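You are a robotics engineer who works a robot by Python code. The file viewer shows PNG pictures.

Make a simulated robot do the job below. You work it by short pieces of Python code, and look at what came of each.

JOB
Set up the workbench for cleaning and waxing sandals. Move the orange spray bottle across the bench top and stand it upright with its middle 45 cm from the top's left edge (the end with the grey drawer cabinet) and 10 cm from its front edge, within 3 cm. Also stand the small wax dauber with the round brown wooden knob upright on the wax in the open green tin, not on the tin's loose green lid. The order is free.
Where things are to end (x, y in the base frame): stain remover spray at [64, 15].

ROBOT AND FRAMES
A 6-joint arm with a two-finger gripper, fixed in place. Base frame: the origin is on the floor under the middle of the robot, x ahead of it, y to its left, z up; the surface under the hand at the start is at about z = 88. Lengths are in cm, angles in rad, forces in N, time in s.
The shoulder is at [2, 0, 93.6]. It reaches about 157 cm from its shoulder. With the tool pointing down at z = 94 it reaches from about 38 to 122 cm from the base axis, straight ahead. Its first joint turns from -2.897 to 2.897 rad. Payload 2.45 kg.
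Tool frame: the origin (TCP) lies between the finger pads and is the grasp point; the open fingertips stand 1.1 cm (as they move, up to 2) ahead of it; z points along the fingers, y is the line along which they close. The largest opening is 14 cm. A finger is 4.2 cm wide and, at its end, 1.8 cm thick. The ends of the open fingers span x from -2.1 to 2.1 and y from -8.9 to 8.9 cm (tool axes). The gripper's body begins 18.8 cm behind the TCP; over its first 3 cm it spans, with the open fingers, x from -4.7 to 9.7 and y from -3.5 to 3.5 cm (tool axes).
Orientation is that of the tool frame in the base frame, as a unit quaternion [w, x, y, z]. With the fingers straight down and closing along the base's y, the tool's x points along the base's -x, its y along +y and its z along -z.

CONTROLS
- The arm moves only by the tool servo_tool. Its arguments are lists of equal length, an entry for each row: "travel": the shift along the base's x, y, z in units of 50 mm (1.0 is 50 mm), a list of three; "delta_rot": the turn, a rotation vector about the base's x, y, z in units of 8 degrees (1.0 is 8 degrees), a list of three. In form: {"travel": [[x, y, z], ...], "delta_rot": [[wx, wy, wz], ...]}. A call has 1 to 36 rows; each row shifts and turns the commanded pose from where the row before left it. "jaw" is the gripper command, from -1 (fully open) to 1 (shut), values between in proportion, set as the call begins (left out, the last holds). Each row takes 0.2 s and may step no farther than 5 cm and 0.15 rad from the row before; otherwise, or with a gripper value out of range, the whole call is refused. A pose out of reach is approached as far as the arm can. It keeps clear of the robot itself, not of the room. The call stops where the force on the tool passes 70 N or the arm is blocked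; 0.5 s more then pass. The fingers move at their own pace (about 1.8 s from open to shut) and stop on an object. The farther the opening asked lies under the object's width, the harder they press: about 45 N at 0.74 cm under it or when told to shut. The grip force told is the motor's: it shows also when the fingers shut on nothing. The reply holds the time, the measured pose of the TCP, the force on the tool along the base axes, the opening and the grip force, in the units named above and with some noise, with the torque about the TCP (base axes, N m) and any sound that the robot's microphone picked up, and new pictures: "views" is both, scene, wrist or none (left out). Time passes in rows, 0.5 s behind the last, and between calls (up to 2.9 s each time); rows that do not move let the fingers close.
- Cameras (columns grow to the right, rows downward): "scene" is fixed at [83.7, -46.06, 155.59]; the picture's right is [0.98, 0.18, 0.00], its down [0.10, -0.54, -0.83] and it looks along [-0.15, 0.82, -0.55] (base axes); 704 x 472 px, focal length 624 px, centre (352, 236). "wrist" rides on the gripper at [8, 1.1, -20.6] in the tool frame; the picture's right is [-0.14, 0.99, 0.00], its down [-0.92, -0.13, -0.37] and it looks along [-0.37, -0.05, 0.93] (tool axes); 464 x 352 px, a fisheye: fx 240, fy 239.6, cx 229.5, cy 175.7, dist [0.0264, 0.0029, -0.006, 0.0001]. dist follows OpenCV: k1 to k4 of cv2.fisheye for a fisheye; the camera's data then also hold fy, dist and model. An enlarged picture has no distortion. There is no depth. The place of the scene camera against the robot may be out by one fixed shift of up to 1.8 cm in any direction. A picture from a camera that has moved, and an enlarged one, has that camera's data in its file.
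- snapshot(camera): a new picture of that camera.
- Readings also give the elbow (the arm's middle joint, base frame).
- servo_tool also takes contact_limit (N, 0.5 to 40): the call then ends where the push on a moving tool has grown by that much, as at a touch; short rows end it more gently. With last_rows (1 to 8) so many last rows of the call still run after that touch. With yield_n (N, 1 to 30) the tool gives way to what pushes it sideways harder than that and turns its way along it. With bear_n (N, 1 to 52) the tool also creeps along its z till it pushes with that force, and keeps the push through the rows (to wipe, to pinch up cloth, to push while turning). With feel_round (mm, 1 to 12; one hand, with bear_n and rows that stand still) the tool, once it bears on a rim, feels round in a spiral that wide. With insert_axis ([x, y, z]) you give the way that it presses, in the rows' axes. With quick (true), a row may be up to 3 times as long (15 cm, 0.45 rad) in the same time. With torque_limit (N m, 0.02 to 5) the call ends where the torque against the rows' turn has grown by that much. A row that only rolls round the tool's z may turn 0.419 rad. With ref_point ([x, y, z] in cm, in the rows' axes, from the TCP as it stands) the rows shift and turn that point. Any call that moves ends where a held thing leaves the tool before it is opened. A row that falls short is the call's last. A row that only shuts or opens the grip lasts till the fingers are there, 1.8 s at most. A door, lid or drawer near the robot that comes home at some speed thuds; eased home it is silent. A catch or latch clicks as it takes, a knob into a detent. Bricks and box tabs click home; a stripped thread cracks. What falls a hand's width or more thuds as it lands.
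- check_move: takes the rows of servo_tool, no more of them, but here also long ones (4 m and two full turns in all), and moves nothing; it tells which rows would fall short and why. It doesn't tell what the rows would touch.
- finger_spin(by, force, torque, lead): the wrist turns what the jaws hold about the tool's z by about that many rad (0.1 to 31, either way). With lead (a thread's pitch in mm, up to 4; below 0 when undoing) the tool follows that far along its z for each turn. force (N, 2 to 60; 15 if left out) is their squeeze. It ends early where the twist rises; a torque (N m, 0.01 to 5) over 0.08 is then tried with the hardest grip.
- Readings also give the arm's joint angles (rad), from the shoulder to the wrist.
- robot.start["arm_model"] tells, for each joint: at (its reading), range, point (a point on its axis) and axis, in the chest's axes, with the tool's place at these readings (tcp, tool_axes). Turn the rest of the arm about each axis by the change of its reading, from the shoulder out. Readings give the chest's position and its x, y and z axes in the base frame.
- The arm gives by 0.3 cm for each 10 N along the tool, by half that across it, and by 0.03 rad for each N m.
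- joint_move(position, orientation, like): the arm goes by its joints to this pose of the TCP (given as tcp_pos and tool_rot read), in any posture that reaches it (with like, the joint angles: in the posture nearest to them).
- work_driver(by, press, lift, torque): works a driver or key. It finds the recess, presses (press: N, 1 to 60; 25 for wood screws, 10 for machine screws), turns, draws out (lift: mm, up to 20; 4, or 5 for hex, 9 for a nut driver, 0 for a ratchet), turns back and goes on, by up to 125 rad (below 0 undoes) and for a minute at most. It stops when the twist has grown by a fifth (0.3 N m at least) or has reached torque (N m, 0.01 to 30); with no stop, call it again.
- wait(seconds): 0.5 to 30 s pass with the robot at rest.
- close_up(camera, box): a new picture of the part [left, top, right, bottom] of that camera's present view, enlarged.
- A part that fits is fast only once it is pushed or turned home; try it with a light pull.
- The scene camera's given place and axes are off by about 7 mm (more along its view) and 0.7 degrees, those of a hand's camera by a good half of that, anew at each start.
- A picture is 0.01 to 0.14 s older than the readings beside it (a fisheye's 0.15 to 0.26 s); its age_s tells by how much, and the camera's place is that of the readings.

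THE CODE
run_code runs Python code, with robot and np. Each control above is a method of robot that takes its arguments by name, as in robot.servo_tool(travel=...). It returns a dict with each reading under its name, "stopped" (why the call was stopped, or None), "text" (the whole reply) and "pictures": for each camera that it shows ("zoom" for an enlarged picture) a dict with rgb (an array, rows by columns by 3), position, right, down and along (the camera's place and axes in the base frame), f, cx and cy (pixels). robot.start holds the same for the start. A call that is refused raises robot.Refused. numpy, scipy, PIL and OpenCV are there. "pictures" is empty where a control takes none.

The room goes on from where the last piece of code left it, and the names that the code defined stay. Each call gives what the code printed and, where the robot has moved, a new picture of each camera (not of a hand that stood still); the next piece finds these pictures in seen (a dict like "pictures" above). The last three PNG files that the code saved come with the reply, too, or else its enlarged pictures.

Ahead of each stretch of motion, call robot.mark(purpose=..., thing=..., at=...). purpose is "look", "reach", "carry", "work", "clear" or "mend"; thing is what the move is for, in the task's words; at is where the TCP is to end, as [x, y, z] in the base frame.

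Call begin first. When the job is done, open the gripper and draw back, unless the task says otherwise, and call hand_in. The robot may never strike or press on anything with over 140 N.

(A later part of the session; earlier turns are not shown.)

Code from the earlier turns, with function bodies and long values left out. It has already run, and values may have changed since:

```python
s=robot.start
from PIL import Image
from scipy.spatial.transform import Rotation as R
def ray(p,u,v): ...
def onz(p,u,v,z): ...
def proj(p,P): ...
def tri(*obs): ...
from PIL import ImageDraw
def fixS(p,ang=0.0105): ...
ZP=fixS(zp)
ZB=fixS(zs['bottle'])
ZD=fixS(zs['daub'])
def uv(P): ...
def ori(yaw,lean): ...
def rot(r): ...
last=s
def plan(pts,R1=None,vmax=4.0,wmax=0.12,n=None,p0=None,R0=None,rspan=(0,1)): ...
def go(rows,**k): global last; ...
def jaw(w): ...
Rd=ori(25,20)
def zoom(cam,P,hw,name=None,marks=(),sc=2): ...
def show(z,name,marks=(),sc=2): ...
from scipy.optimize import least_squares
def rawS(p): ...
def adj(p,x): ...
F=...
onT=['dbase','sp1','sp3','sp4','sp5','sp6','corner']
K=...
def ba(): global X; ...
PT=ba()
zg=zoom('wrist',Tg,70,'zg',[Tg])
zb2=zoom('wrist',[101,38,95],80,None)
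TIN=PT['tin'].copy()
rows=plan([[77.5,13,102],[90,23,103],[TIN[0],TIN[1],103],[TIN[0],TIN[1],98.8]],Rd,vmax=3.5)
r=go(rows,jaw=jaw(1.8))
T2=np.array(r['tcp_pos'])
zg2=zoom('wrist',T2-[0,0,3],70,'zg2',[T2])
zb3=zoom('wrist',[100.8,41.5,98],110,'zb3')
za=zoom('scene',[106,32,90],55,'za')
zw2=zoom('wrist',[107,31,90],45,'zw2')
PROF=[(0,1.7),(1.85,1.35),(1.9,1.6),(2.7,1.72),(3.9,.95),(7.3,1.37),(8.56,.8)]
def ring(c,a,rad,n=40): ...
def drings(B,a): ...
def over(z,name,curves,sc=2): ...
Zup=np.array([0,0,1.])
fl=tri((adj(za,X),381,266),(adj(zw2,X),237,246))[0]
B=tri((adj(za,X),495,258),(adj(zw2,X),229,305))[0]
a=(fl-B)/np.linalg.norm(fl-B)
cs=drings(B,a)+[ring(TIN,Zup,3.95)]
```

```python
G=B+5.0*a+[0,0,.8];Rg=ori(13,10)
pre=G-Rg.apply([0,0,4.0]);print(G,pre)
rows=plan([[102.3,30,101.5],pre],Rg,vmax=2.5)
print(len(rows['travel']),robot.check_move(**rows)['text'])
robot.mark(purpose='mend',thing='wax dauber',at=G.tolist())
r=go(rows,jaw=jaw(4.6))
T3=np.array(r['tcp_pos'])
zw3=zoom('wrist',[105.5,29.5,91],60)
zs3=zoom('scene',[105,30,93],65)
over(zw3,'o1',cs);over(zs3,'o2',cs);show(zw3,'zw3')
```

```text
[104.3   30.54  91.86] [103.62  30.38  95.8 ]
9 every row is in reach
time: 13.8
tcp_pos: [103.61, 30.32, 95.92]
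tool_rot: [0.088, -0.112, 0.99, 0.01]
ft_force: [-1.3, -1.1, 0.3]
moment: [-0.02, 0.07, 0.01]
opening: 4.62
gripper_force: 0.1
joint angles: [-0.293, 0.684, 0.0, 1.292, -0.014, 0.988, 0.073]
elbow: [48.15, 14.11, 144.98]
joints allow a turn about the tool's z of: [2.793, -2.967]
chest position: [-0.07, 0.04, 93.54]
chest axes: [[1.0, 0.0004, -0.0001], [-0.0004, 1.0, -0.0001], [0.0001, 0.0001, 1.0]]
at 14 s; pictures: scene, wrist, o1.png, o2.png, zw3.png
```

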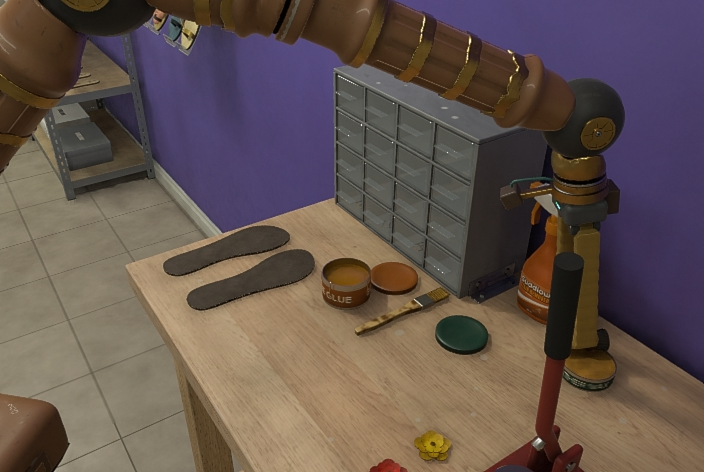

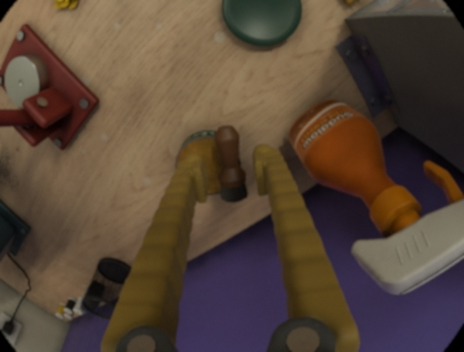

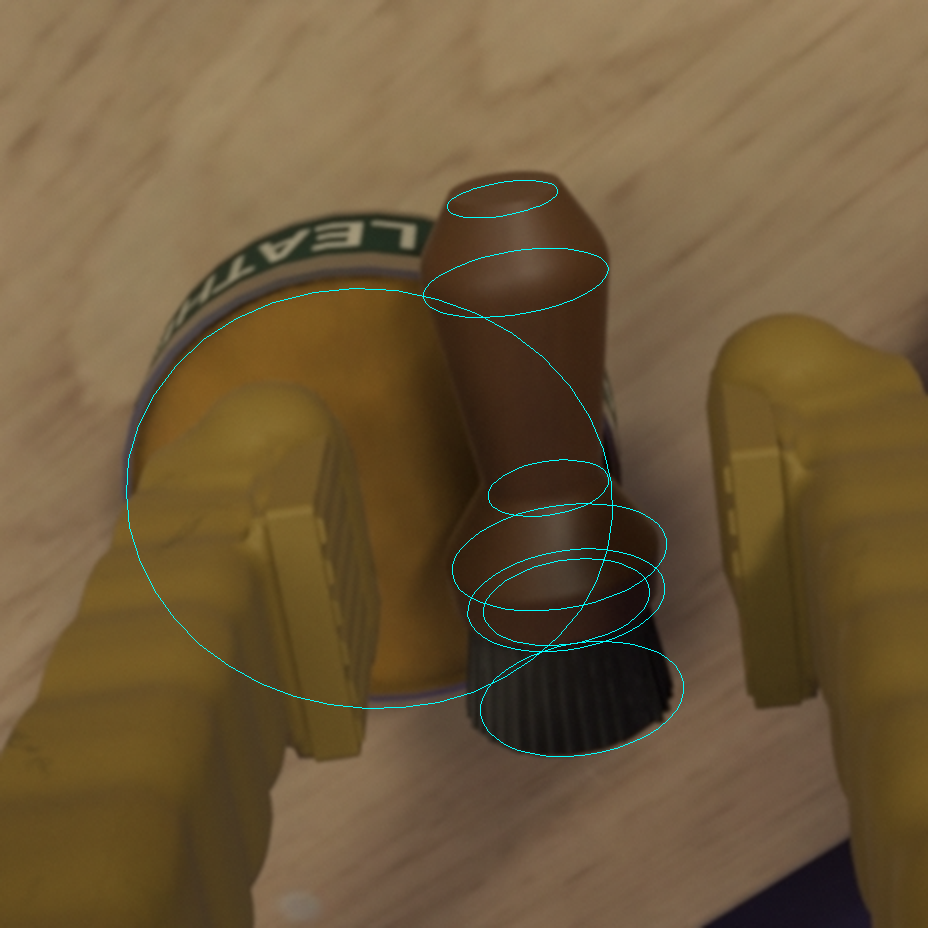

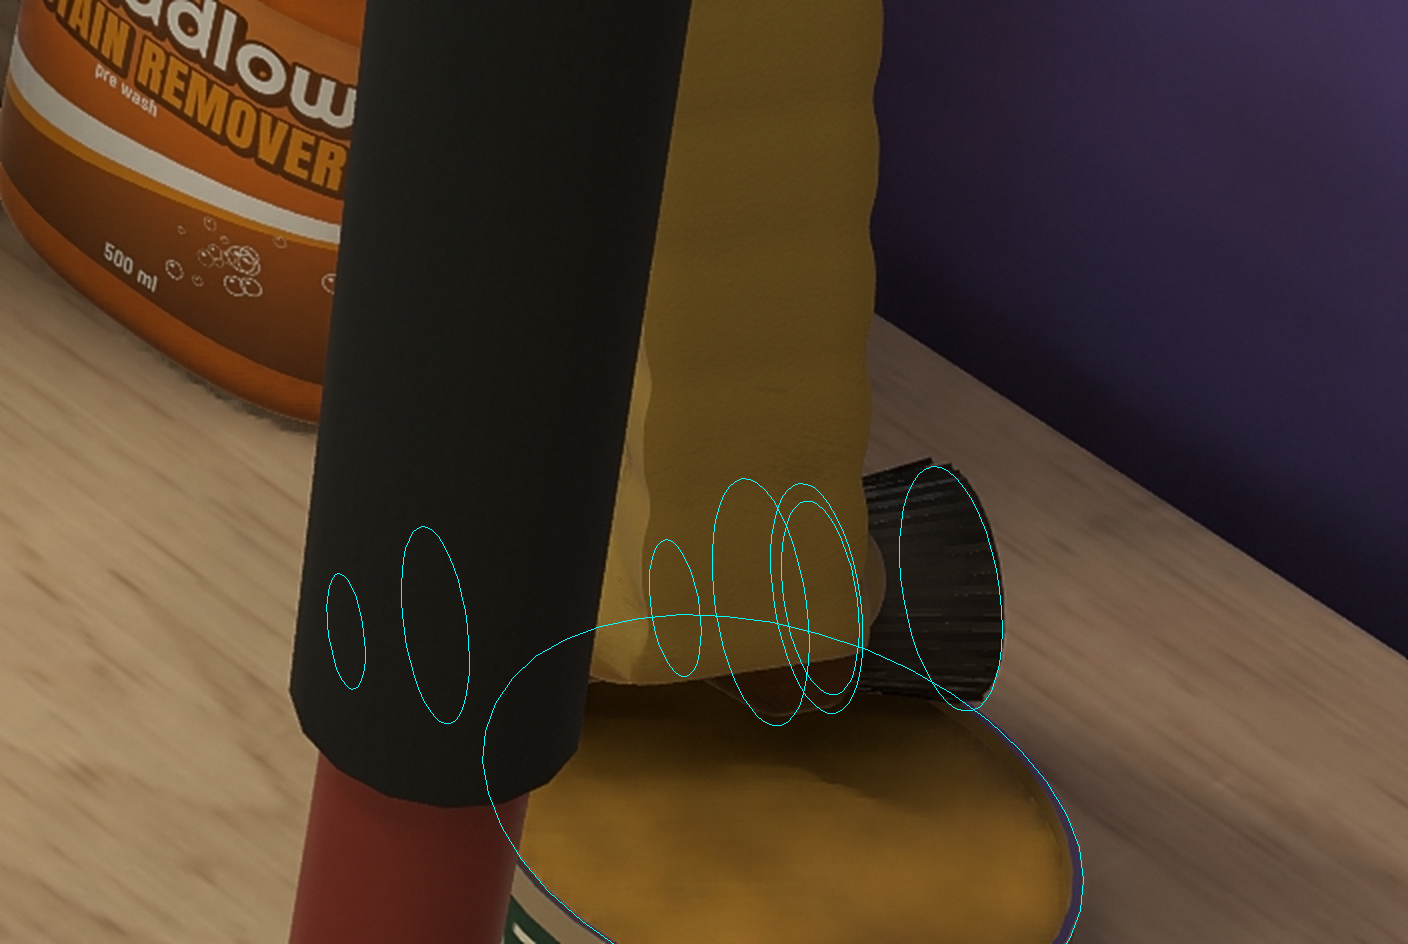

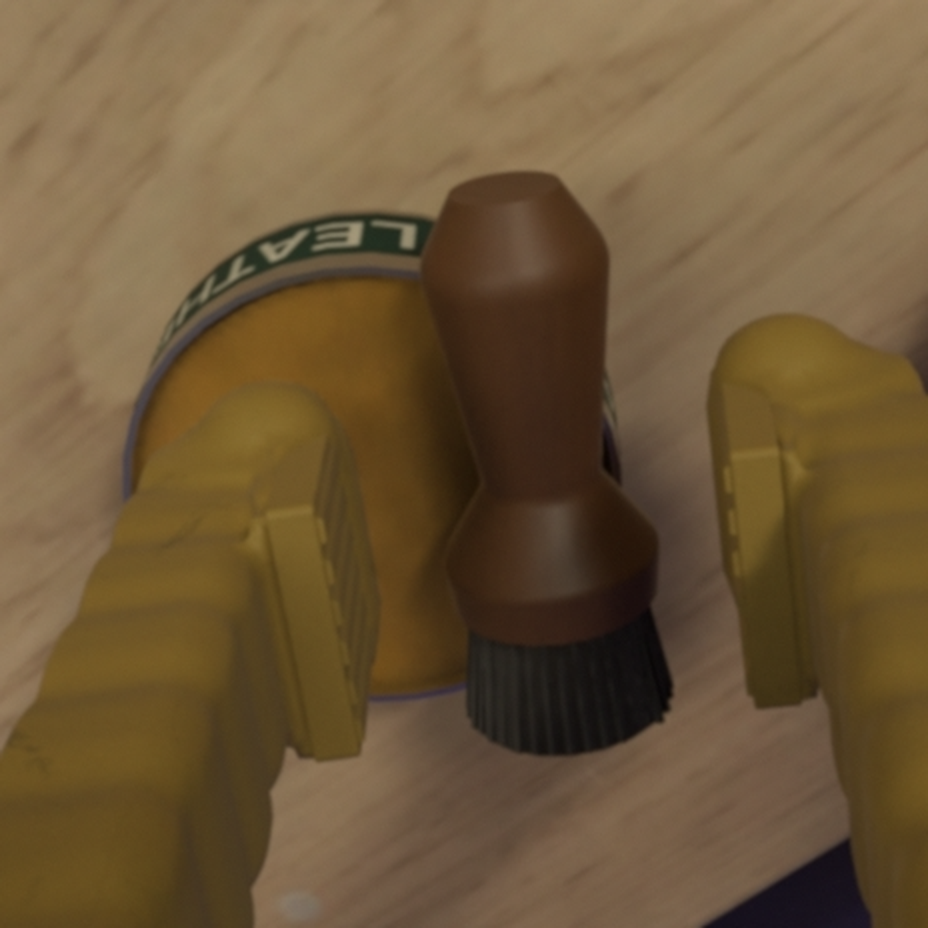

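```python
F['tin']+= [(zw3,186,243,3),(zw2,150,203,3)]
F['sp6']+=[(zw3,149.5,453,3)]
F['sp5']+=[(zg2,55.5,318.5,2)]
F['sp3']+=[(zg,226,360,2)];F['sp4']+=[(zg,318,381,2)]
F['sp7']=[(ZP,255.5,239,2),(zg2,325,50.5,2)];onT.append('sp7')
F['lfl']=[(za,381,266,3),(zw2,237,246,4),(zw3,275.5,275.5,3)]
F['lb']=[(za,495,258,4),(zw2,229,305,4),(zw3,285,347,3)]
K+=[(zw3,136,225,T3,rot(r),[1.2,-3.2,0.1],1),(zw3,391,190,T3,rot(r),[1.2,3.2,0.1],1)]
PT=ba()
q=adj(zw3,X);TIN=PT['tin']
for z in (91.0,91.3,91.6): 
    tp=onz(q,251.5,95,z);print(z,tp,np.linalg.norm(tp-PT['lb']))
# depth from widths
for n,p1,p2,w in [('knob',(421,272),(609,258),2.76),('flange',(444,566),(659,546),3.42),('tin',(122,478),(621,478),7.92)]:
    px=np.linalg.norm(np.subtract(p1,p2))/2;dep=q['f']*w/px;o,d=ray(q,*(np.add(p1,p2)/4));print(n,o+d*dep/(d@q['along']))
zb4=zoom('wrist',[100.8,41.5,100],110,'zb4')
```

```text
cost 21.352750209788883 S [ 0.73 -0.23  0.83] [ 0.74 -0.28 -0.69] W [ 0.06  0.   -0.38] [ 0.2   0.09 -0.36] table,zb [87.91  0.23  1.09]
dtop [76.65 12.12 96.5 ]
dbase [76.72 12.27 87.91]
flower [84.93  9.71 88.84]
sp1 [71.68  8.49 87.93]
sp3 [90.05 16.51 87.9 ]
sp4 [90.3  21.49 87.91]
sp5 [110.24  19.5   87.9 ]
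sp6 [117.3   26.96  87.91]
tin [106.27  28.01  90.14]
corner [25.5  40.17 87.89]
olid [74.9  45.51 88.59]
cabt [ 59.11  69.21 117.87]
cabb [ 70.13  81.35 117.71]
cabr [ 86.82  39.75 118.33]
sp7 [91.19 28.31 87.9 ]
lfl [106.22  30.9   91.6 ]
lb [108.82  31.49  91.78]
91.0 [100.8   29.67  91.  ] 8.255286898573566
91.3 [100.69  29.66  91.3 ] 8.340411090558671
91.6 [100.59  29.65  91.6 ] 8.43675876975941
knob [102.05  29.96  90.65]
flange [106.73  30.96  91.06]
tin [105.98  28.04  90.31]
at 14 s; pictures: zb4.png
```

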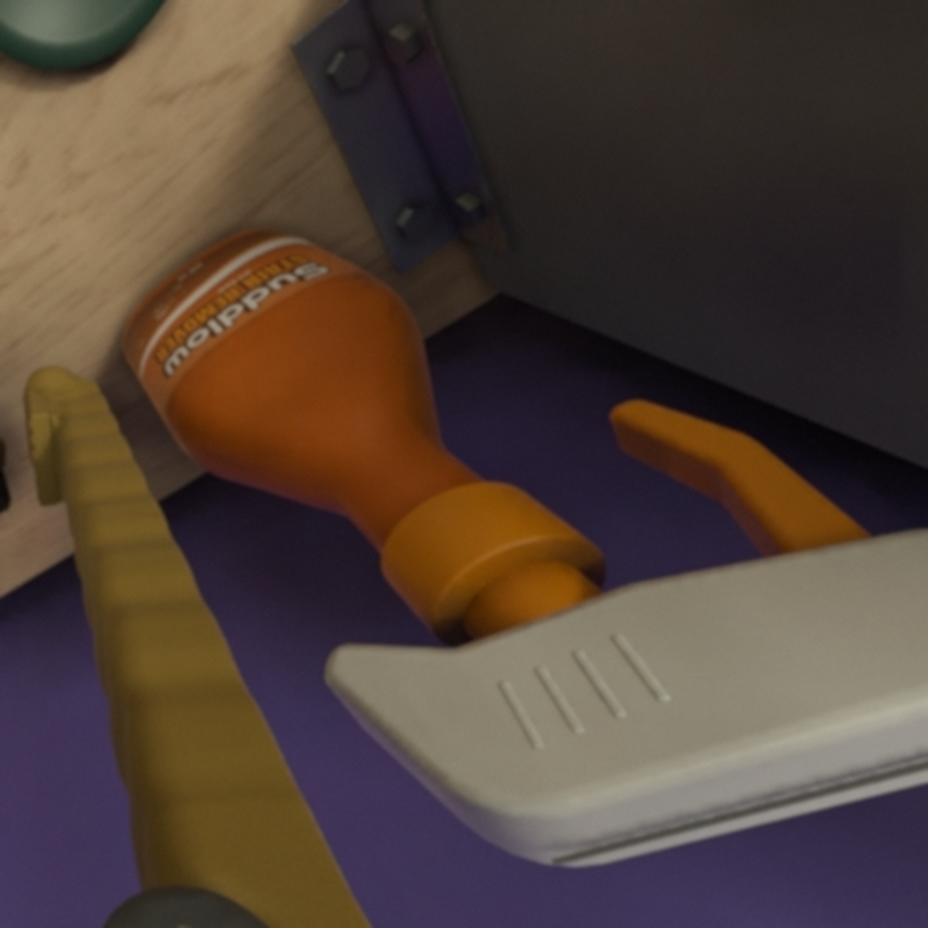

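```python
A=lambda p:adj(p,X)
BT={}
for n,o in dict(r1t=[(ZB,328,106),(zb4,332.5,350),(zb3,223.5,311)],r4t=[(ZB,353,120),(zb4,270,373.5),(zb3,198,318.5)],
   trig=[(ZB,272,153),(zb4,314,207.5),(zb3,244,235)],coltop=[(ZB,331,146),(zb4,260,295),(zb3,205,276)],
   colbot=[(ZB,329,172),(zb4,228,267),(zb3,197,258)],
   rear=[(ZB,374,178),(zb4,168,326)],reartop=[(ZB,385,100),(zb4,277,430)],noz=[(ZB,261,50),(zb3,319,316),(zb2,382,401)]).items():
    P,e=tri(*[(A(p),u,v) for p,u,v in o]);BT[n]=P;print(n,P,uv(P),e)
am=s['arm_model'];CH=np.array(s['chest position']);q0=np.array(am['at'])
def fk(q):
    Rr=R.identity();t=np.zeros(3);pts=[]
    for i in range(7):
        p=np.array(am['point'][i]);pts.append(Rr.apply(p)+t+CH)
        Ri=R.from_rotvec(np.array(am['axis'][i])*(q[i]-q0[i]));t=t+Rr.apply(p-Ri.apply(p));Rr=Rr*Ri
    return Rr.apply(am['tcp'])+t+CH,Rr*R.from_matrix(np.array(am['tool_axes']).T),pts
def ik(P,Rt,q):
    idx=[0,1,3,4,5,6]
    def f(x):
        qq=np.zeros(7);qq[idx]=x;p,Rr,_=fk(qq);return np.r_[p-P,30*(Rr*Rt.inv()).as_rotvec()]
    so=least_squares(f,np.array(q)[idx]);qq=np.zeros(7);qq[idx]=so.x;return qq,so.cost
print(fk(last['joint angles'])[0],last['tcp_pos'])
def segd(P,a_,b_):
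    a_=np.array(a_,float);d=np.array(b_)-a_;t=np.clip((P-a_)@d/(d@d),0,1);return np.linalg.norm(P-a_-t*d)
def clear(q,w=2.2):
    P,Rt,pts=fk(q);sp=[(pts[5],4.8)]
    for t in np.linspace(.1,.6,6): sp.append((pts[5]+t*(pts[4]-pts[5])*55/37,5.2))
    for t in np.linspace(0,1,8):
        for sy in(-1,1): sp.append((P+Rt.apply([0,sy*((w/2+.9)*(1-t)+2*t),1-19*t]),1.8))
    sp+=[(P+Rt.apply([0,0,-22]),4.8),(P+Rt.apply([8,1.1,-21]),2.2)]
    def cab(p):
        c=uv(p);return np.linalg.norm([max(c[0]-43,0),max(44.3-c[1],0),max(c[2]-118.3,0)])
    Bc=BT['coltop']
    O=dict(lever=lambda p:segd(p,[94.9,2.8,123.7],[97.3,4.8,95])-1.6,cab=cab,wall=lambda p:62-uv(p)[1],table=lambda p:p[2]-87.9,
      bottle=lambda p:min(segd(p,BT['rear'],BT['reartop'])-1.5,segd(p,BT['noz'],BT['reartop'])-1.5,segd(p,[Bc[0],Bc[1],88],[Bc[0],Bc[1],97])-4.6))
    return {k:round(min(f(p)-rad for p,rad in sp),1) for k,f in O.items()}
B=PT['lb'];a=np.array([100.66,29.66,91.35])-B;a/=np.linalg.norm(a);az=np.degrees(np.arctan2(-a[1],-a[0]));print('axis',a,az)
Rg=ori(az,10)
Wst=B+5.0*a;G=Wst-Rg.apply([0,0,1.])*(92.08-Wst[2])/np.cos(np.radians(10));print('waist',Wst,'G',G)
qg,_=ik(G,Rg,last['joint angles']);print(qg,clear(qg))
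FL=R.from_euler('z',180,degrees=True)
at=Rg.inv().apply(a);print('axis in tool',at)
for hd in (0,10,25):
    Rp=ori(hd,83)*FL;print(hd,Rp.apply(at))
    Pp=np.array([TIN[0],TIN[1],97.5])
    for j4 in(-2.5,2.5):
        qp,c=ik(Pp,Rp,[-.28,.7,0,1.8,j4,.7,0]);print('  ',qp,round(c,3),clear(qp))
```

```text
r1t [ 99.3   40.5  108.92] [ 51.13  53.78 108.92] [0.07, 0.13, 0.08]
r4t [100.54  39.15 108.97] [ 52.96  53.75 108.97] [0.11, 0.11, 0.09]
trig [ 97.29  44.44 103.03] [ 46.88  55.05 103.03] [0.05, 0.07, 0.03]
coltop [100.09  41.27 105.72] [ 51.1   54.88 105.72] [0.09, 0.1, 0.12]
colbot [100.28  41.49 103.81] [ 51.08  55.17 103.81] [0.09, 0.14, 0.09]
rear [102.14  38.04 105.86] [ 54.85  54.14 105.86] [0.01, 0.01]
reartop [102.05  39.39 110.12] [ 53.82  55.   110.12] [0.06, 0.06]
noz [ 95.6   44.43 110.2 ] [ 45.72  53.83 110.2 ] [0.17, 0.29, 0.17]
[103.57  30.29  96.04] [103.61, 30.32, 95.92]
axis [-0.97 -0.22 -0.05] 12.615204717140521
waist [103.95  30.4   91.52] G [103.85  30.37  92.08]
[-0.29  0.71  0.    1.32 -0.02  0.94  0.08] {'lever': np.float64(17.9), 'cab': np.float64(10.0), 'wall': np.float64(8.9), 'table': np.float64(1.4), 'bottle': np.float64(3.1)}
axis in tool [ 0.99 -0.   -0.12]
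0 [-0.  0.  1.]
   [-0.37  0.65  0.    1.97 -2.69  0.96 -0.22] 0.0 {'lever': np.float64(18.0), 'cab': np.float64(7.2), 'wall': np.float64(7.9), 'table': np.float64(7.5), 'bottle': np.float64(5.0)}
   [-0.37  0.65  0.    1.97  3.59  0.96 -0.22] 0.0 {'lever': np.float64(18.0), 'cab': np.float64(7.2), 'wall': np.float64(7.9), 'table': np.float64(7.5), 'bottle': np.float64(5.0)}
10 [-0. -0.  1.]
   [-0.3   0.64  0.    2.   -2.99  0.94 -0.07] 0.0 {'lever': np.float64(16.1), 'cab': np.float64(10.9), 'wall': np.float64(8.1), 'table': np.float64(7.5), 'bottle': np.float64(5.8)}
   [-0.3   0.64  0.    2.    3.29  0.94 -0.07] 0.0 {'lever': np.float64(16.1), 'cab': np.float64(10.9), 'wall': np.float64(8.1), 'table': np.float64(7.5), 'bottle': np.float64(5.8)}
25 [-0. -0.  1.]
   [-0.19  0.64  0.    1.99 -3.44  0.95  0.15] 0.0 {'lever': np.float64(11.3), 'cab': np.float64(15.1), 'wall': np.float64(8.4), 'table': np.float64(7.5), 'bottle': np.float64(6.3)}
   [-0.19  0.64  0.    1.99  2.84  0.95  0.15] 0.0 {'lever': np.float64(11.3), 'cab': np.float64(15.1), 'wall': np.float64(8.4), 'table': np.float64(7.5), 'bottle': np.float64(6.3)}
at 14 s; pictures: none, as the robot has not moved
```

```python
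G[2]=92.15
robot.mark(purpose='mend',thing='wax dauber',at=G.tolist())
r=go(plan([G],Rg,vmax=.6,p0=[103.61,30.33,95.92]),contact_limit=4)
zw4=zoom('wrist',[105.5,29.5,91],60,'zw4')
zs4=zoom('scene',[105,30,91],55,'zs4')
```

```text
time: 16.6
tcp_pos: [103.89, 30.52, 92.23]
tool_rot: [0.088, -0.112, 0.99, 0.009]
ft_force: [-0.2, 0.2, 1.7]
moment: [-0.06, 0.01, 0.01]
opening: 4.62
gripper_force: 0.2
joint angles: [-0.295, 0.709, 0.0, 1.318, -0.017, 0.941, 0.077]
elbow: [49.14, 14.43, 143.74]
joints allow a turn about the tool's z of: [2.793, -2.967]
chest position: [-0.07, 0.04, 93.54]
chest axes: [[1.0, 0.0004, -0.0001], [-0.0004, 1.0, -0.0001], [0.0001, 0.0001, 1.0]]
stopped in row 9: the force on the tool changed by as much as was asked; the commanded pose now lies on the row's line, as far along as the tool got
at 17 s; pictures: scene, wrist, zw4.png, zs4.png
```

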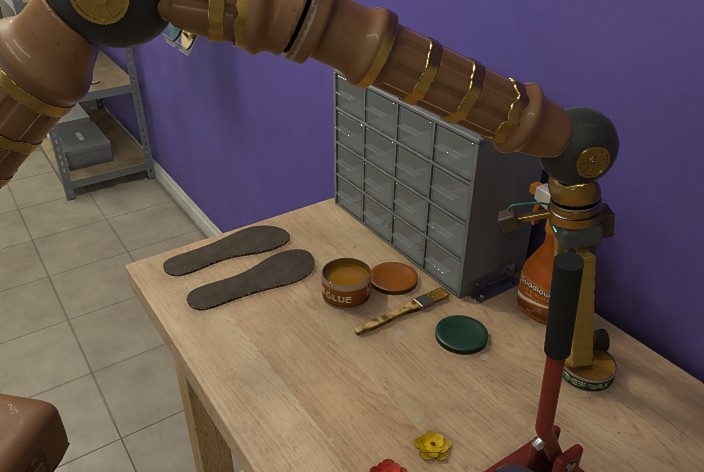

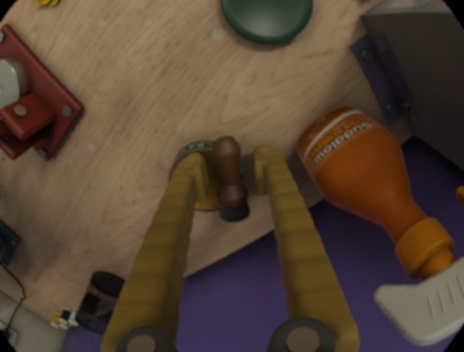

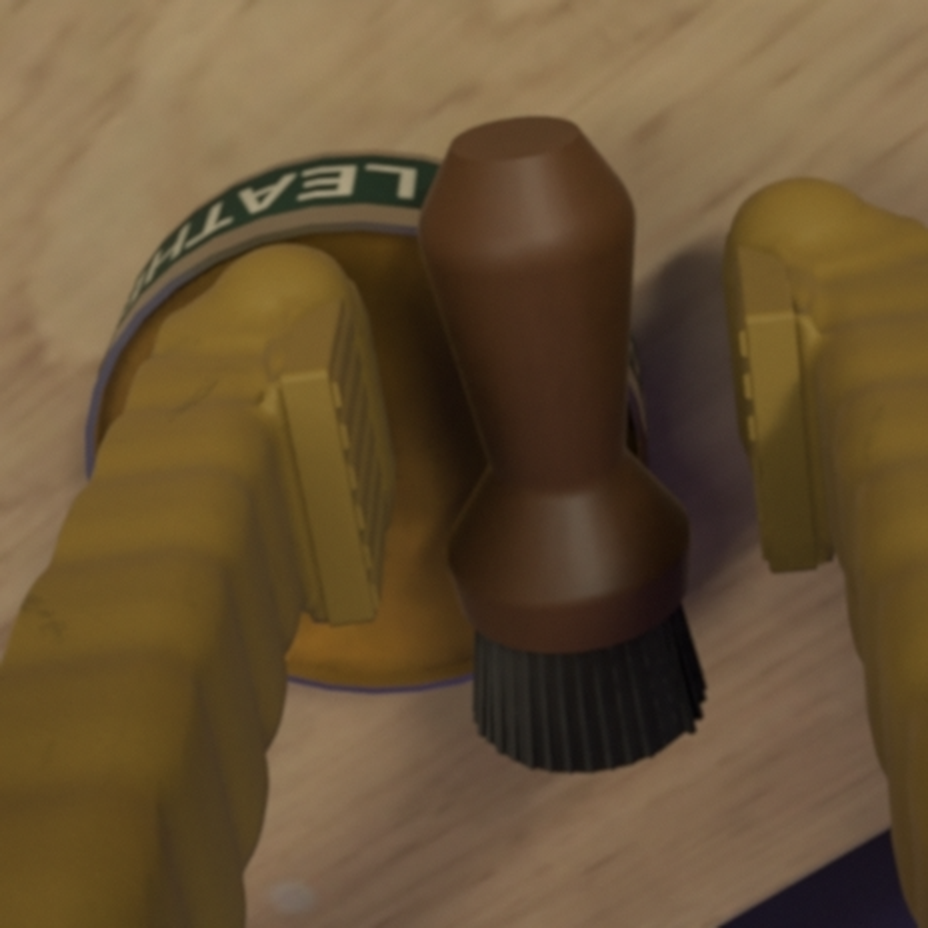

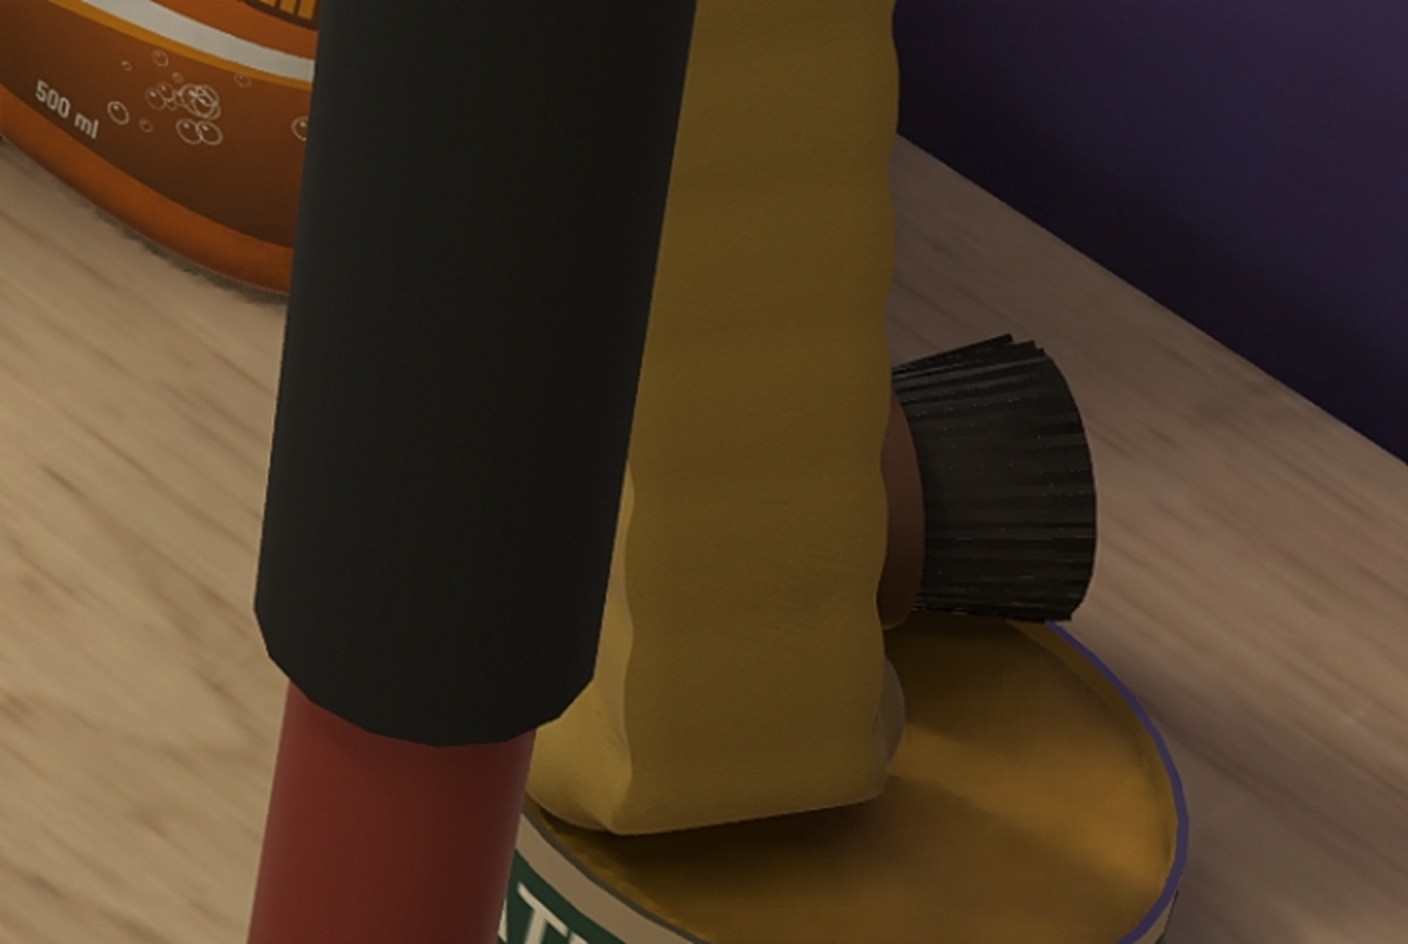

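```python
dv=-a*0.2+Rg.apply([0,-.15,0]);dv[2]=0.13
r=go(dict(travel=[(dv/5).tolist(),[0,0,0],[0,0,0],[0,0,0]],delta_rot=[[0,0,0]]*4),jaw=jaw(2.1))
zw5=zoom('wrist',[105.5,29.5,91],60,'zw5')
zs5=zoom('scene',[105,30,91],55,'zs5')
print(robot.snapshot(camera='wrist')['text'])
```

```text
time: 17.5
tcp_pos: [104.03, 30.2, 92.37]
tool_rot: [0.087, -0.112, 0.99, 0.009]
ft_force: [0.2, 0.3, 0.2]
mean force: [-0.11, 0.07, 0.1]
moment: [0.02, 0.04, -0.05]
opening: 2.23
gripper_force: 3.3
joint angles: [-0.291, 0.71, 0.0, 1.312, -0.016, 0.944, 0.073]
elbow: [49.06, 14.26, 143.46]
joints allow a turn about the tool's z of: [2.793, -2.967]
chest position: [-0.07, 0.04, 93.54]
chest axes: [[1.0, 0.0004, -0.0001], [-0.0004, 1.0, -0.0001], [0.0001, 0.0001, 1.0]]
taken
at 17 s; pictures: scene, wrist, zw5.png, zs5.png
```

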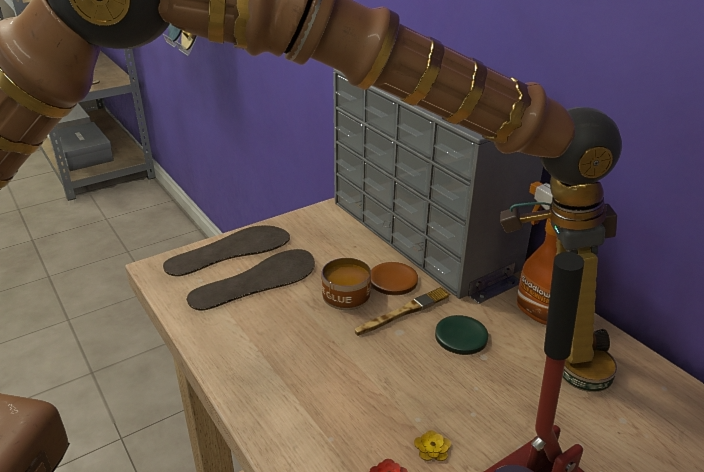

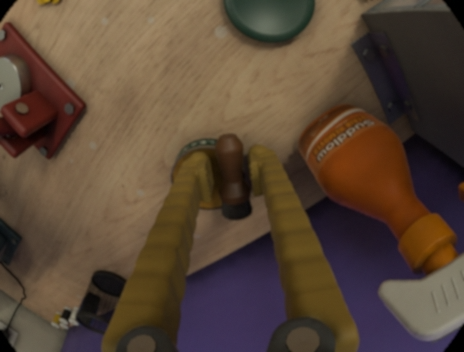

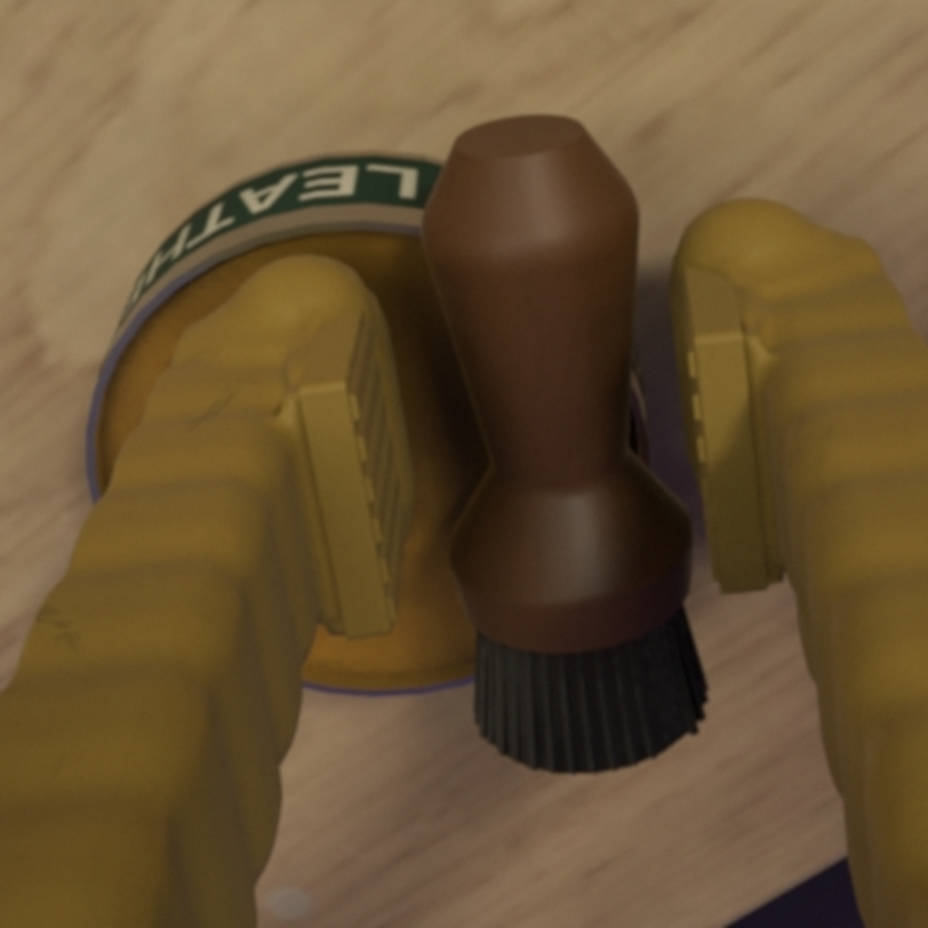

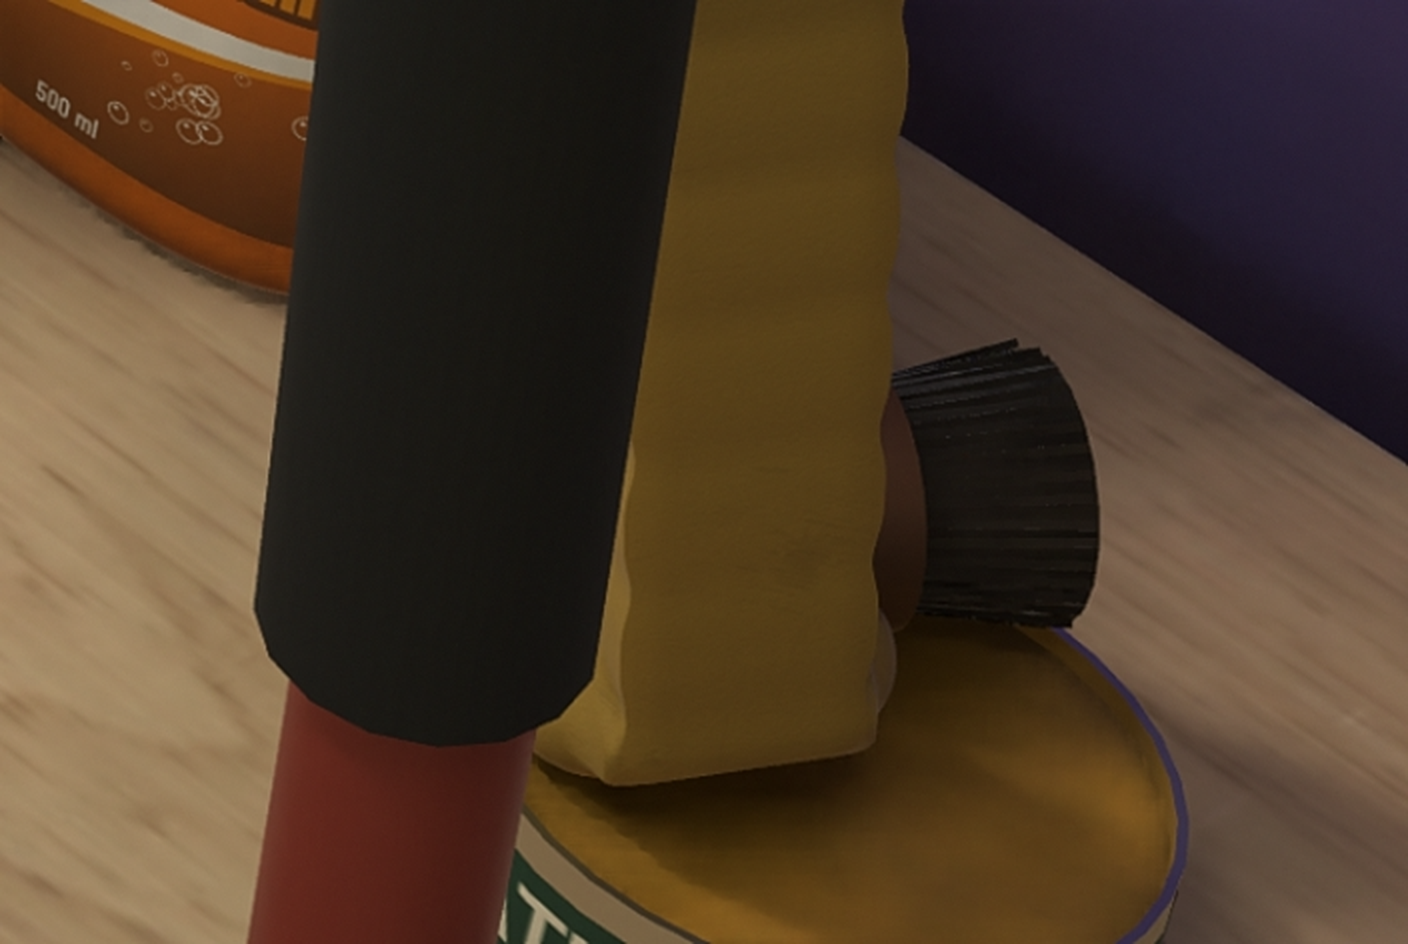

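```python
last=robot.wait(seconds=0.5);print(last['text'])
zw6=zoom('wrist',[105.5,29.5,91],60,'zw6')
```

```text
time: 18.0
tcp_pos: [104.04, 30.21, 92.35]
tool_rot: [0.087, -0.11, 0.99, 0.009]
ft_force: [0.2, -0.3, -1.0]
mean force: [-0.3, 0.12, 0.13]
moment: [0.03, -0.02, 0.0]
opening: 2.23
gripper_force: 13.9
joint angles: [-0.291, 0.71, 0.0, 1.312, -0.017, 0.944, 0.08]
elbow: [49.06, 14.26, 143.46]
chest position: [-0.07, 0.04, 93.54]
chest axes: [[1.0, 0.0004, -0.0002], [-0.0004, 1.0, -0.0001], [0.0002, 0.0001, 1.0]]
at 18 s; pictures: scene, wrist, zw6.png
```

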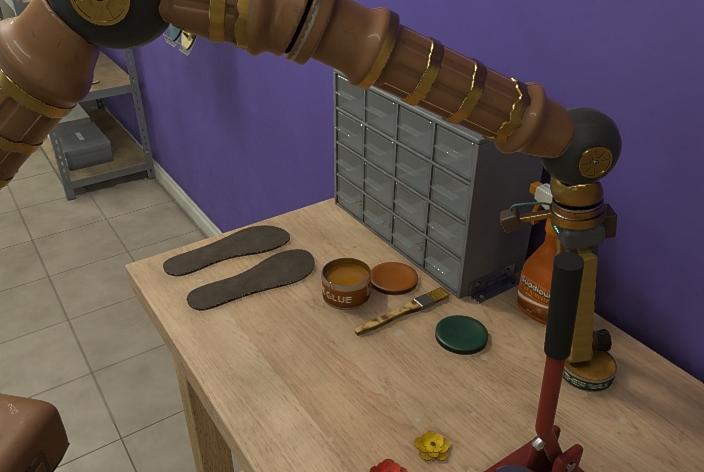

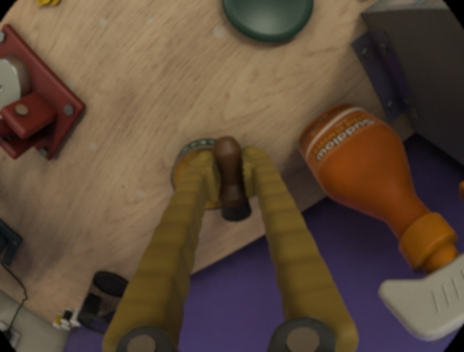

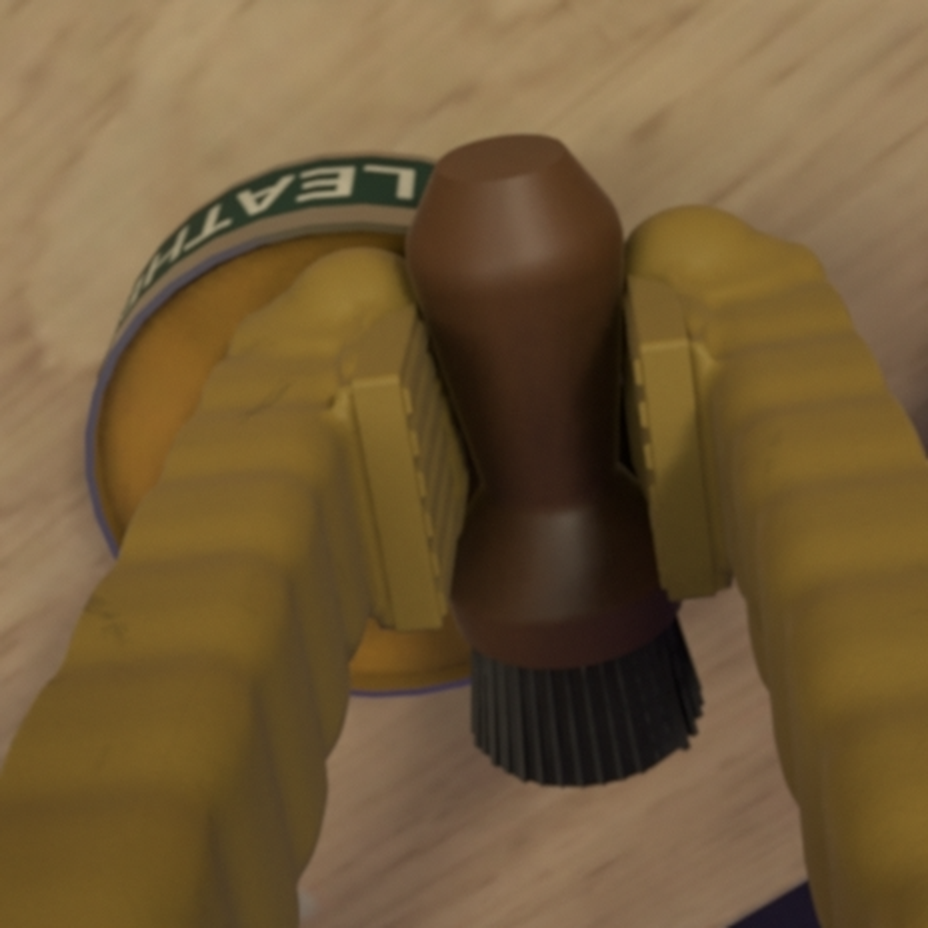

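```python
def sim(rows,w=2.2,every=2,p0=None,R0=None,q=None):
    P=np.array(last['tcp_pos'] if p0 is None else p0,float);Rt=rot(last) if R0 is None else R0;q=last['joint angles'] if q is None else q
    n=len(rows['travel'])
    for i,(t,d) in enumerate(zip(rows['travel'],rows['delta_rot'])):
        P=P+5*np.array(t);Rt=R.from_rotvec(np.radians(8)*np.array(d))*Rt;q,c=ik(P,Rt,q)
        if i%every==0 or i==n-1: print(i,P,q,{k:float(v) for k,v in clear(q,w).items()},round(np.linalg.norm(d)*.1396,3))
    return P,Rt,q
HD=32;Rp=ori(HD,83)*FL
L1=np.array([103.3,29.3,96.5])
rows1=plan([[103.9,30.2,95],L1],None,vmax=1.2)
P,Rt,q=sim(rows1)
print((Rp*Rt.inv()).as_rotvec())
rows2=plan([[99,26,100.5],[92,25,102],[100,27,101],[TIN[0],TIN[1],100],[TIN[0],TIN[1],97.3]],Rp,p0=P,R0=Rt,wmax=.145,rspan=(0,.93))
sim(rows2,p0=P,R0=Rt,q=q)
print(robot.check_move(**{k:rows1[k]+rows2[k] for k in rows1})['text'])
```

```text
0 [104.02  30.21  92.82] [-0.29  0.71  0.    1.31 -0.02  0.95  0.08] {'lever': 17.9, 'cab': 10.2, 'wall': 8.9, 'table': 2.1, 'bottle': 3.1} 0.0
2 [103.79  30.02  95.12] [-0.29  0.69  0.    1.29 -0.02  0.98  0.08] {'lever': 18.3, 'cab': 10.3, 'wall': 9.2, 'table': 4.4, 'bottle': 3.2} 0.0
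4 [103.3  29.3  96.5] [-0.28  0.68  0.    1.3  -0.01  0.99  0.07] {'lever': 18.0, 'cab': 10.7, 'wall': 10.1, 'table': 5.8, 'bottle': 3.9} 0.0
[ 1.97  0.81 -1.99]
0 [103.25  29.26  96.55] [-0.28  0.67  0.    1.3  -0.01  0.99  0.07] {'lever': 17.8, 'cab': 10.8, 'wall': 10.1, 'table': 5.9, 'bottle': 4.0} 0.01
2 [102.81  28.93  96.95] [-0.27  0.67  0.    1.31  0.05  1.    0.09] {'lever': 16.4, 'cab': 11.5, 'wall': 10.6, 'table': 6.1, 'bottle': 4.2} 0.05
4 [101.95  28.26  97.76] [-0.23  0.65  0.    1.32  0.17  1.01  0.11] {'lever': 13.4, 'cab': 12.9, 'wall': 11.5, 'table': 6.7, 'bottle': 4.6} 0.089
6 [100.6   27.3   98.93] [-0.18  0.63  0.    1.37  0.35  1.02  0.15] {'lever': 9.0, 'cab': 15.2, 'wall': 12.8, 'table': 7.6, 'bottle': 5.5} 0.129
8 [ 98.72  26.31 100.16] [-0.12  0.59  0.    1.45  0.57  1.    0.19] {'lever': 3.1, 'cab': 15.2, 'wall': 14.6, 'table': 8.6, 'bottle': 6.9} 0.144
10 [ 96.51  25.67 101.  ] [-0.07  0.55  0.    1.57  0.81  0.97  0.21] {'lever': -1.4, 'cab': 14.6, 'wall': 16.5, 'table': 9.4, 'bottle': 8.2} 0.144
12 [ 94.14  25.34 101.57] [-0.03  0.51  0.    1.71  1.07  0.94  0.19] {'lever': 1.3, 'cab': 13.9, 'wall': 18.5, 'table': 9.9, 'bottle': 9.6} 0.144
14 [ 95.89  25.97 101.51] [-0.01  0.53  0.    1.77  1.33  0.93  0.2 ] {'lever': 2.2, 'cab': 13.6, 'wall': 16.9, 'table': 10.0, 'bottle': 9.0} 0.144
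16 [ 98.26  26.54 101.21] [-0.01  0.55  0.    1.82  1.61  0.92  0.2 ] {'lever': 2.6, 'cab': 14.1, 'wall': 15.0, 'table': 10.0, 'bottle': 7.8} 0.144
18 [100.64  27.05 100.88] [-0.03  0.57  0.    1.88  1.9   0.92  0.2 ] {'lever': 3.7, 'cab': 15.1, 'wall': 13.2, 'table': 10.0, 'bottle': 6.5} 0.144
20 [103.03  27.49 100.52] [-0.06  0.59  0.    1.92  2.2   0.93  0.22] {'lever': 5.3, 'cab': 16.4, 'wall': 11.6, 'table': 10.0, 'bottle': 5.9} 0.144
22 [105.25  27.85  99.92] [-0.11  0.62  0.    1.95  2.48  0.94  0.25] {'lever': 7.4, 'cab': 16.8, 'wall': 9.7, 'table': 9.9, 'bottle': 6.1} 0.129
24 [106.24  28.    98.65] [-0.14  0.64  0.    1.96  2.63  0.96  0.26] {'lever': 8.7, 'cab': 16.5, 'wall': 8.7, 'table': 8.6, 'bottle': 6.2} 0.029
26 [106.27  28.01  97.64] [-0.14  0.65  0.    1.96  2.63  0.97  0.25] {'lever': 8.7, 'cab': 16.5, 'wall': 8.6, 'table': 7.6, 'bottle': 6.2} 0.0
28 [106.27  28.01  97.3 ] [-0.14  0.65  0.    1.96  2.64  0.97  0.25] {'lever': 8.7, 'cab': 16.5, 'wall': 8.6, 'table': 7.3, 'bottle': 6.1} 0.0
every row is in reach
at 18 s; pictures: scene, wrist
```

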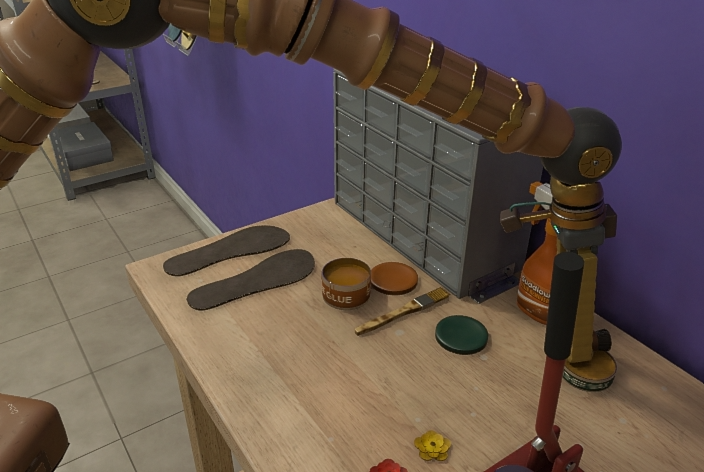

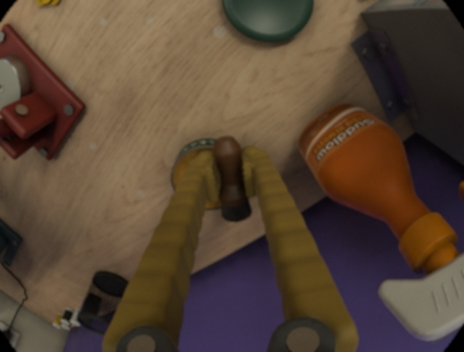

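```python
L1=np.array([102.3,29.9,96.3])
rows1=plan([[103.9,30.2,95],L1],None,vmax=1.3)
P,Rt,q=sim(rows1,every=9)
rows2=plan([[94,29.5,99],[85,30,101],[100,30,101],[TIN[0],TIN[1],100],[TIN[0],TIN[1],97.3]],Rp,p0=P,R0=Rt,wmax=.145,rspan=(0.1,.93))
sim(rows2,p0=P,R0=Rt,q=q)
```

```text
0 [104.01  30.21  92.83] [-0.29  0.71  0.    1.31 -0.02  0.95  0.08] {'lever': 17.9, 'cab': 10.2, 'wall': 8.9, 'table': 2.1, 'bottle': 3.1} 0.0
4 [102.3  29.9  96.3] [-0.29  0.66  0.    1.32 -0.02  0.98  0.08] {'lever': 18.6, 'cab': 9.8, 'wall': 10.4, 'table': 5.6, 'bottle': 3.2} 0.0
0 [102.22  29.9   96.33] [-0.29  0.66  0.    1.33 -0.02  0.98  0.08] {'lever': 18.6, 'cab': 9.8, 'wall': 10.5, 'table': 5.6, 'bottle': 3.2} 0.0
2 [101.55  29.86  96.55] [-0.3   0.65  0.    1.34 -0.02  0.97  0.08] {'lever': 18.8, 'cab': 9.6, 'wall': 11.0, 'table': 5.9, 'bottle': 3.1} 0.0
4 [100.2   29.8   96.98] [-0.3   0.63  0.    1.37 -0.02  0.96  0.09] {'lever': 19.0, 'cab': 9.4, 'wall': 12.0, 'table': 6.3, 'bottle': 3.1} 0.0
6 [98.19 29.71 97.63] [-0.29  0.6   0.    1.41  0.04  0.96  0.1 ] {'lever': 18.4, 'cab': 9.5, 'wall': 13.4, 'table': 6.8, 'bottle': 3.3} 0.07
8 [95.53 29.62 98.45] [-0.24  0.57  0.    1.48  0.25  0.95  0.15] {'lever': 14.0, 'cab': 10.1, 'wall': 15.0, 'table': 7.3, 'bottle': 4.1} 0.142
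10 [92.72 29.63 99.23] [-0.19  0.53  0.    1.57  0.48  0.93  0.17] {'lever': 9.5, 'cab': 8.5, 'wall': 16.8, 'table': 7.8, 'bottle': 5.5} 0.142
12 [89.89 29.73 99.91] [-0.15  0.48  0.    1.68  0.73  0.89  0.18] {'lever': 6.9, 'cab': 7.2, 'wall': 18.6, 'table': 8.3, 'bottle': 7.2} 0.142
14 [ 88.4   29.96 100.84] [-0.11  0.46  0.    1.78  0.99  0.88  0.16] {'lever': 7.0, 'cab': 6.9, 'wall': 19.4, 'table': 9.2, 'bottle': 8.4} 0.142
16 [ 91.3   30.   100.99] [-0.07  0.49  0.    1.81  1.24  0.88  0.17] {'lever': 6.0, 'cab': 8.4, 'wall': 17.3, 'table': 9.4, 'bottle': 6.7} 0.142
18 [ 94.22  29.99 100.99] [-0.06  0.51  0.    1.85  1.5   0.89  0.16] {'lever': 6.6, 'cab': 9.2, 'wall': 15.4, 'table': 9.6, 'bottle': 5.7} 0.142
20 [ 97.13  29.88 100.94] [-0.06  0.54  0.    1.89  1.78  0.9   0.16] {'lever': 6.5, 'cab': 10.8, 'wall': 13.6, 'table': 9.8, 'bottle': 4.8} 0.142
22 [100.03  29.63 100.81] [-0.07  0.57  0.    1.92  2.06  0.92  0.18] {'lever': 7.0, 'cab': 12.8, 'wall': 12.0, 'table': 10.1, 'bottle': 3.9} 0.142
24 [102.87  29.09 100.54] [-0.1   0.59  0.    1.95  2.33  0.93  0.21] {'lever': 7.9, 'cab': 15.0, 'wall': 10.7, 'table': 10.2, 'bottle': 4.4} 0.142
26 [105.16  28.36  99.96] [-0.14  0.61  0.    1.96  2.57  0.95  0.25] {'lever': 8.8, 'cab': 16.0, 'wall': 9.3, 'table': 10.0, 'bottle': 5.6} 0.112
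28 [106.23  28.03  98.71] [-0.14  0.64  0.    1.96  2.63  0.96  0.26] {'lever': 8.7, 'cab': 16.5, 'wall': 8.7, 'table': 8.7, 'bottle': 6.2} 0.0
30 [106.27  28.01  97.65] [-0.14  0.65  0.    1.96  2.63  0.97  0.25] {'lever': 8.7, 'cab': 16.5, 'wall': 8.6, 'table': 7.6, 'bottle': 6.2} 0.0
32 [106.27  28.01  97.3 ] [-0.14  0.65  0.    1.96  2.64  0.97  0.25] {'lever': 8.7, 'cab': 16.5, 'wall': 8.6, 'table': 7.3, 'bottle': 6.1} 0.0
at 18 s; pictures: none, as the robot has not moved
```

```python
def hz(name=None):
    z=robot.close_up(camera='wrist',box=[170,118,290,238])['pictures']['zoom']
    if name: show(z,name)
    return z
h0=hz()
robot.mark(purpose='mend',thing='wax dauber',at=[TIN[0],TIN[1],94.9])
r=go(rows1)
h1=hz()
Image.fromarray(np.hstack([h0['rgb'],h1['rgb']])).resize((1392,696),Image.LANCZOS).save('cmp.png')
```

```text
time: 19.5
tcp_pos: [102.27, 29.99, 96.2]
tool_rot: [0.087, -0.11, 0.99, 0.009]
ft_force: [-1.3, 0.6, -0.1]
moment: [0.05, 0.01, -0.01]
opening: 2.23
gripper_force: 5.0
joint angles: [-0.295, 0.665, 0.0, 1.325, -0.017, 0.979, 0.084]
elbow: [47.05, 13.41, 145.63]
joints allow a turn about the tool's z of: [2.793, -2.967]
chest position: [-0.07, 0.04, 93.54]
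chest axes: [[1.0, 0.0004, -0.0001], [-0.0004, 1.0, -0.0001], [0.0001, 0.0001, 1.0]]
at 20 s; pictures: scene, wrist, cmp.png
```

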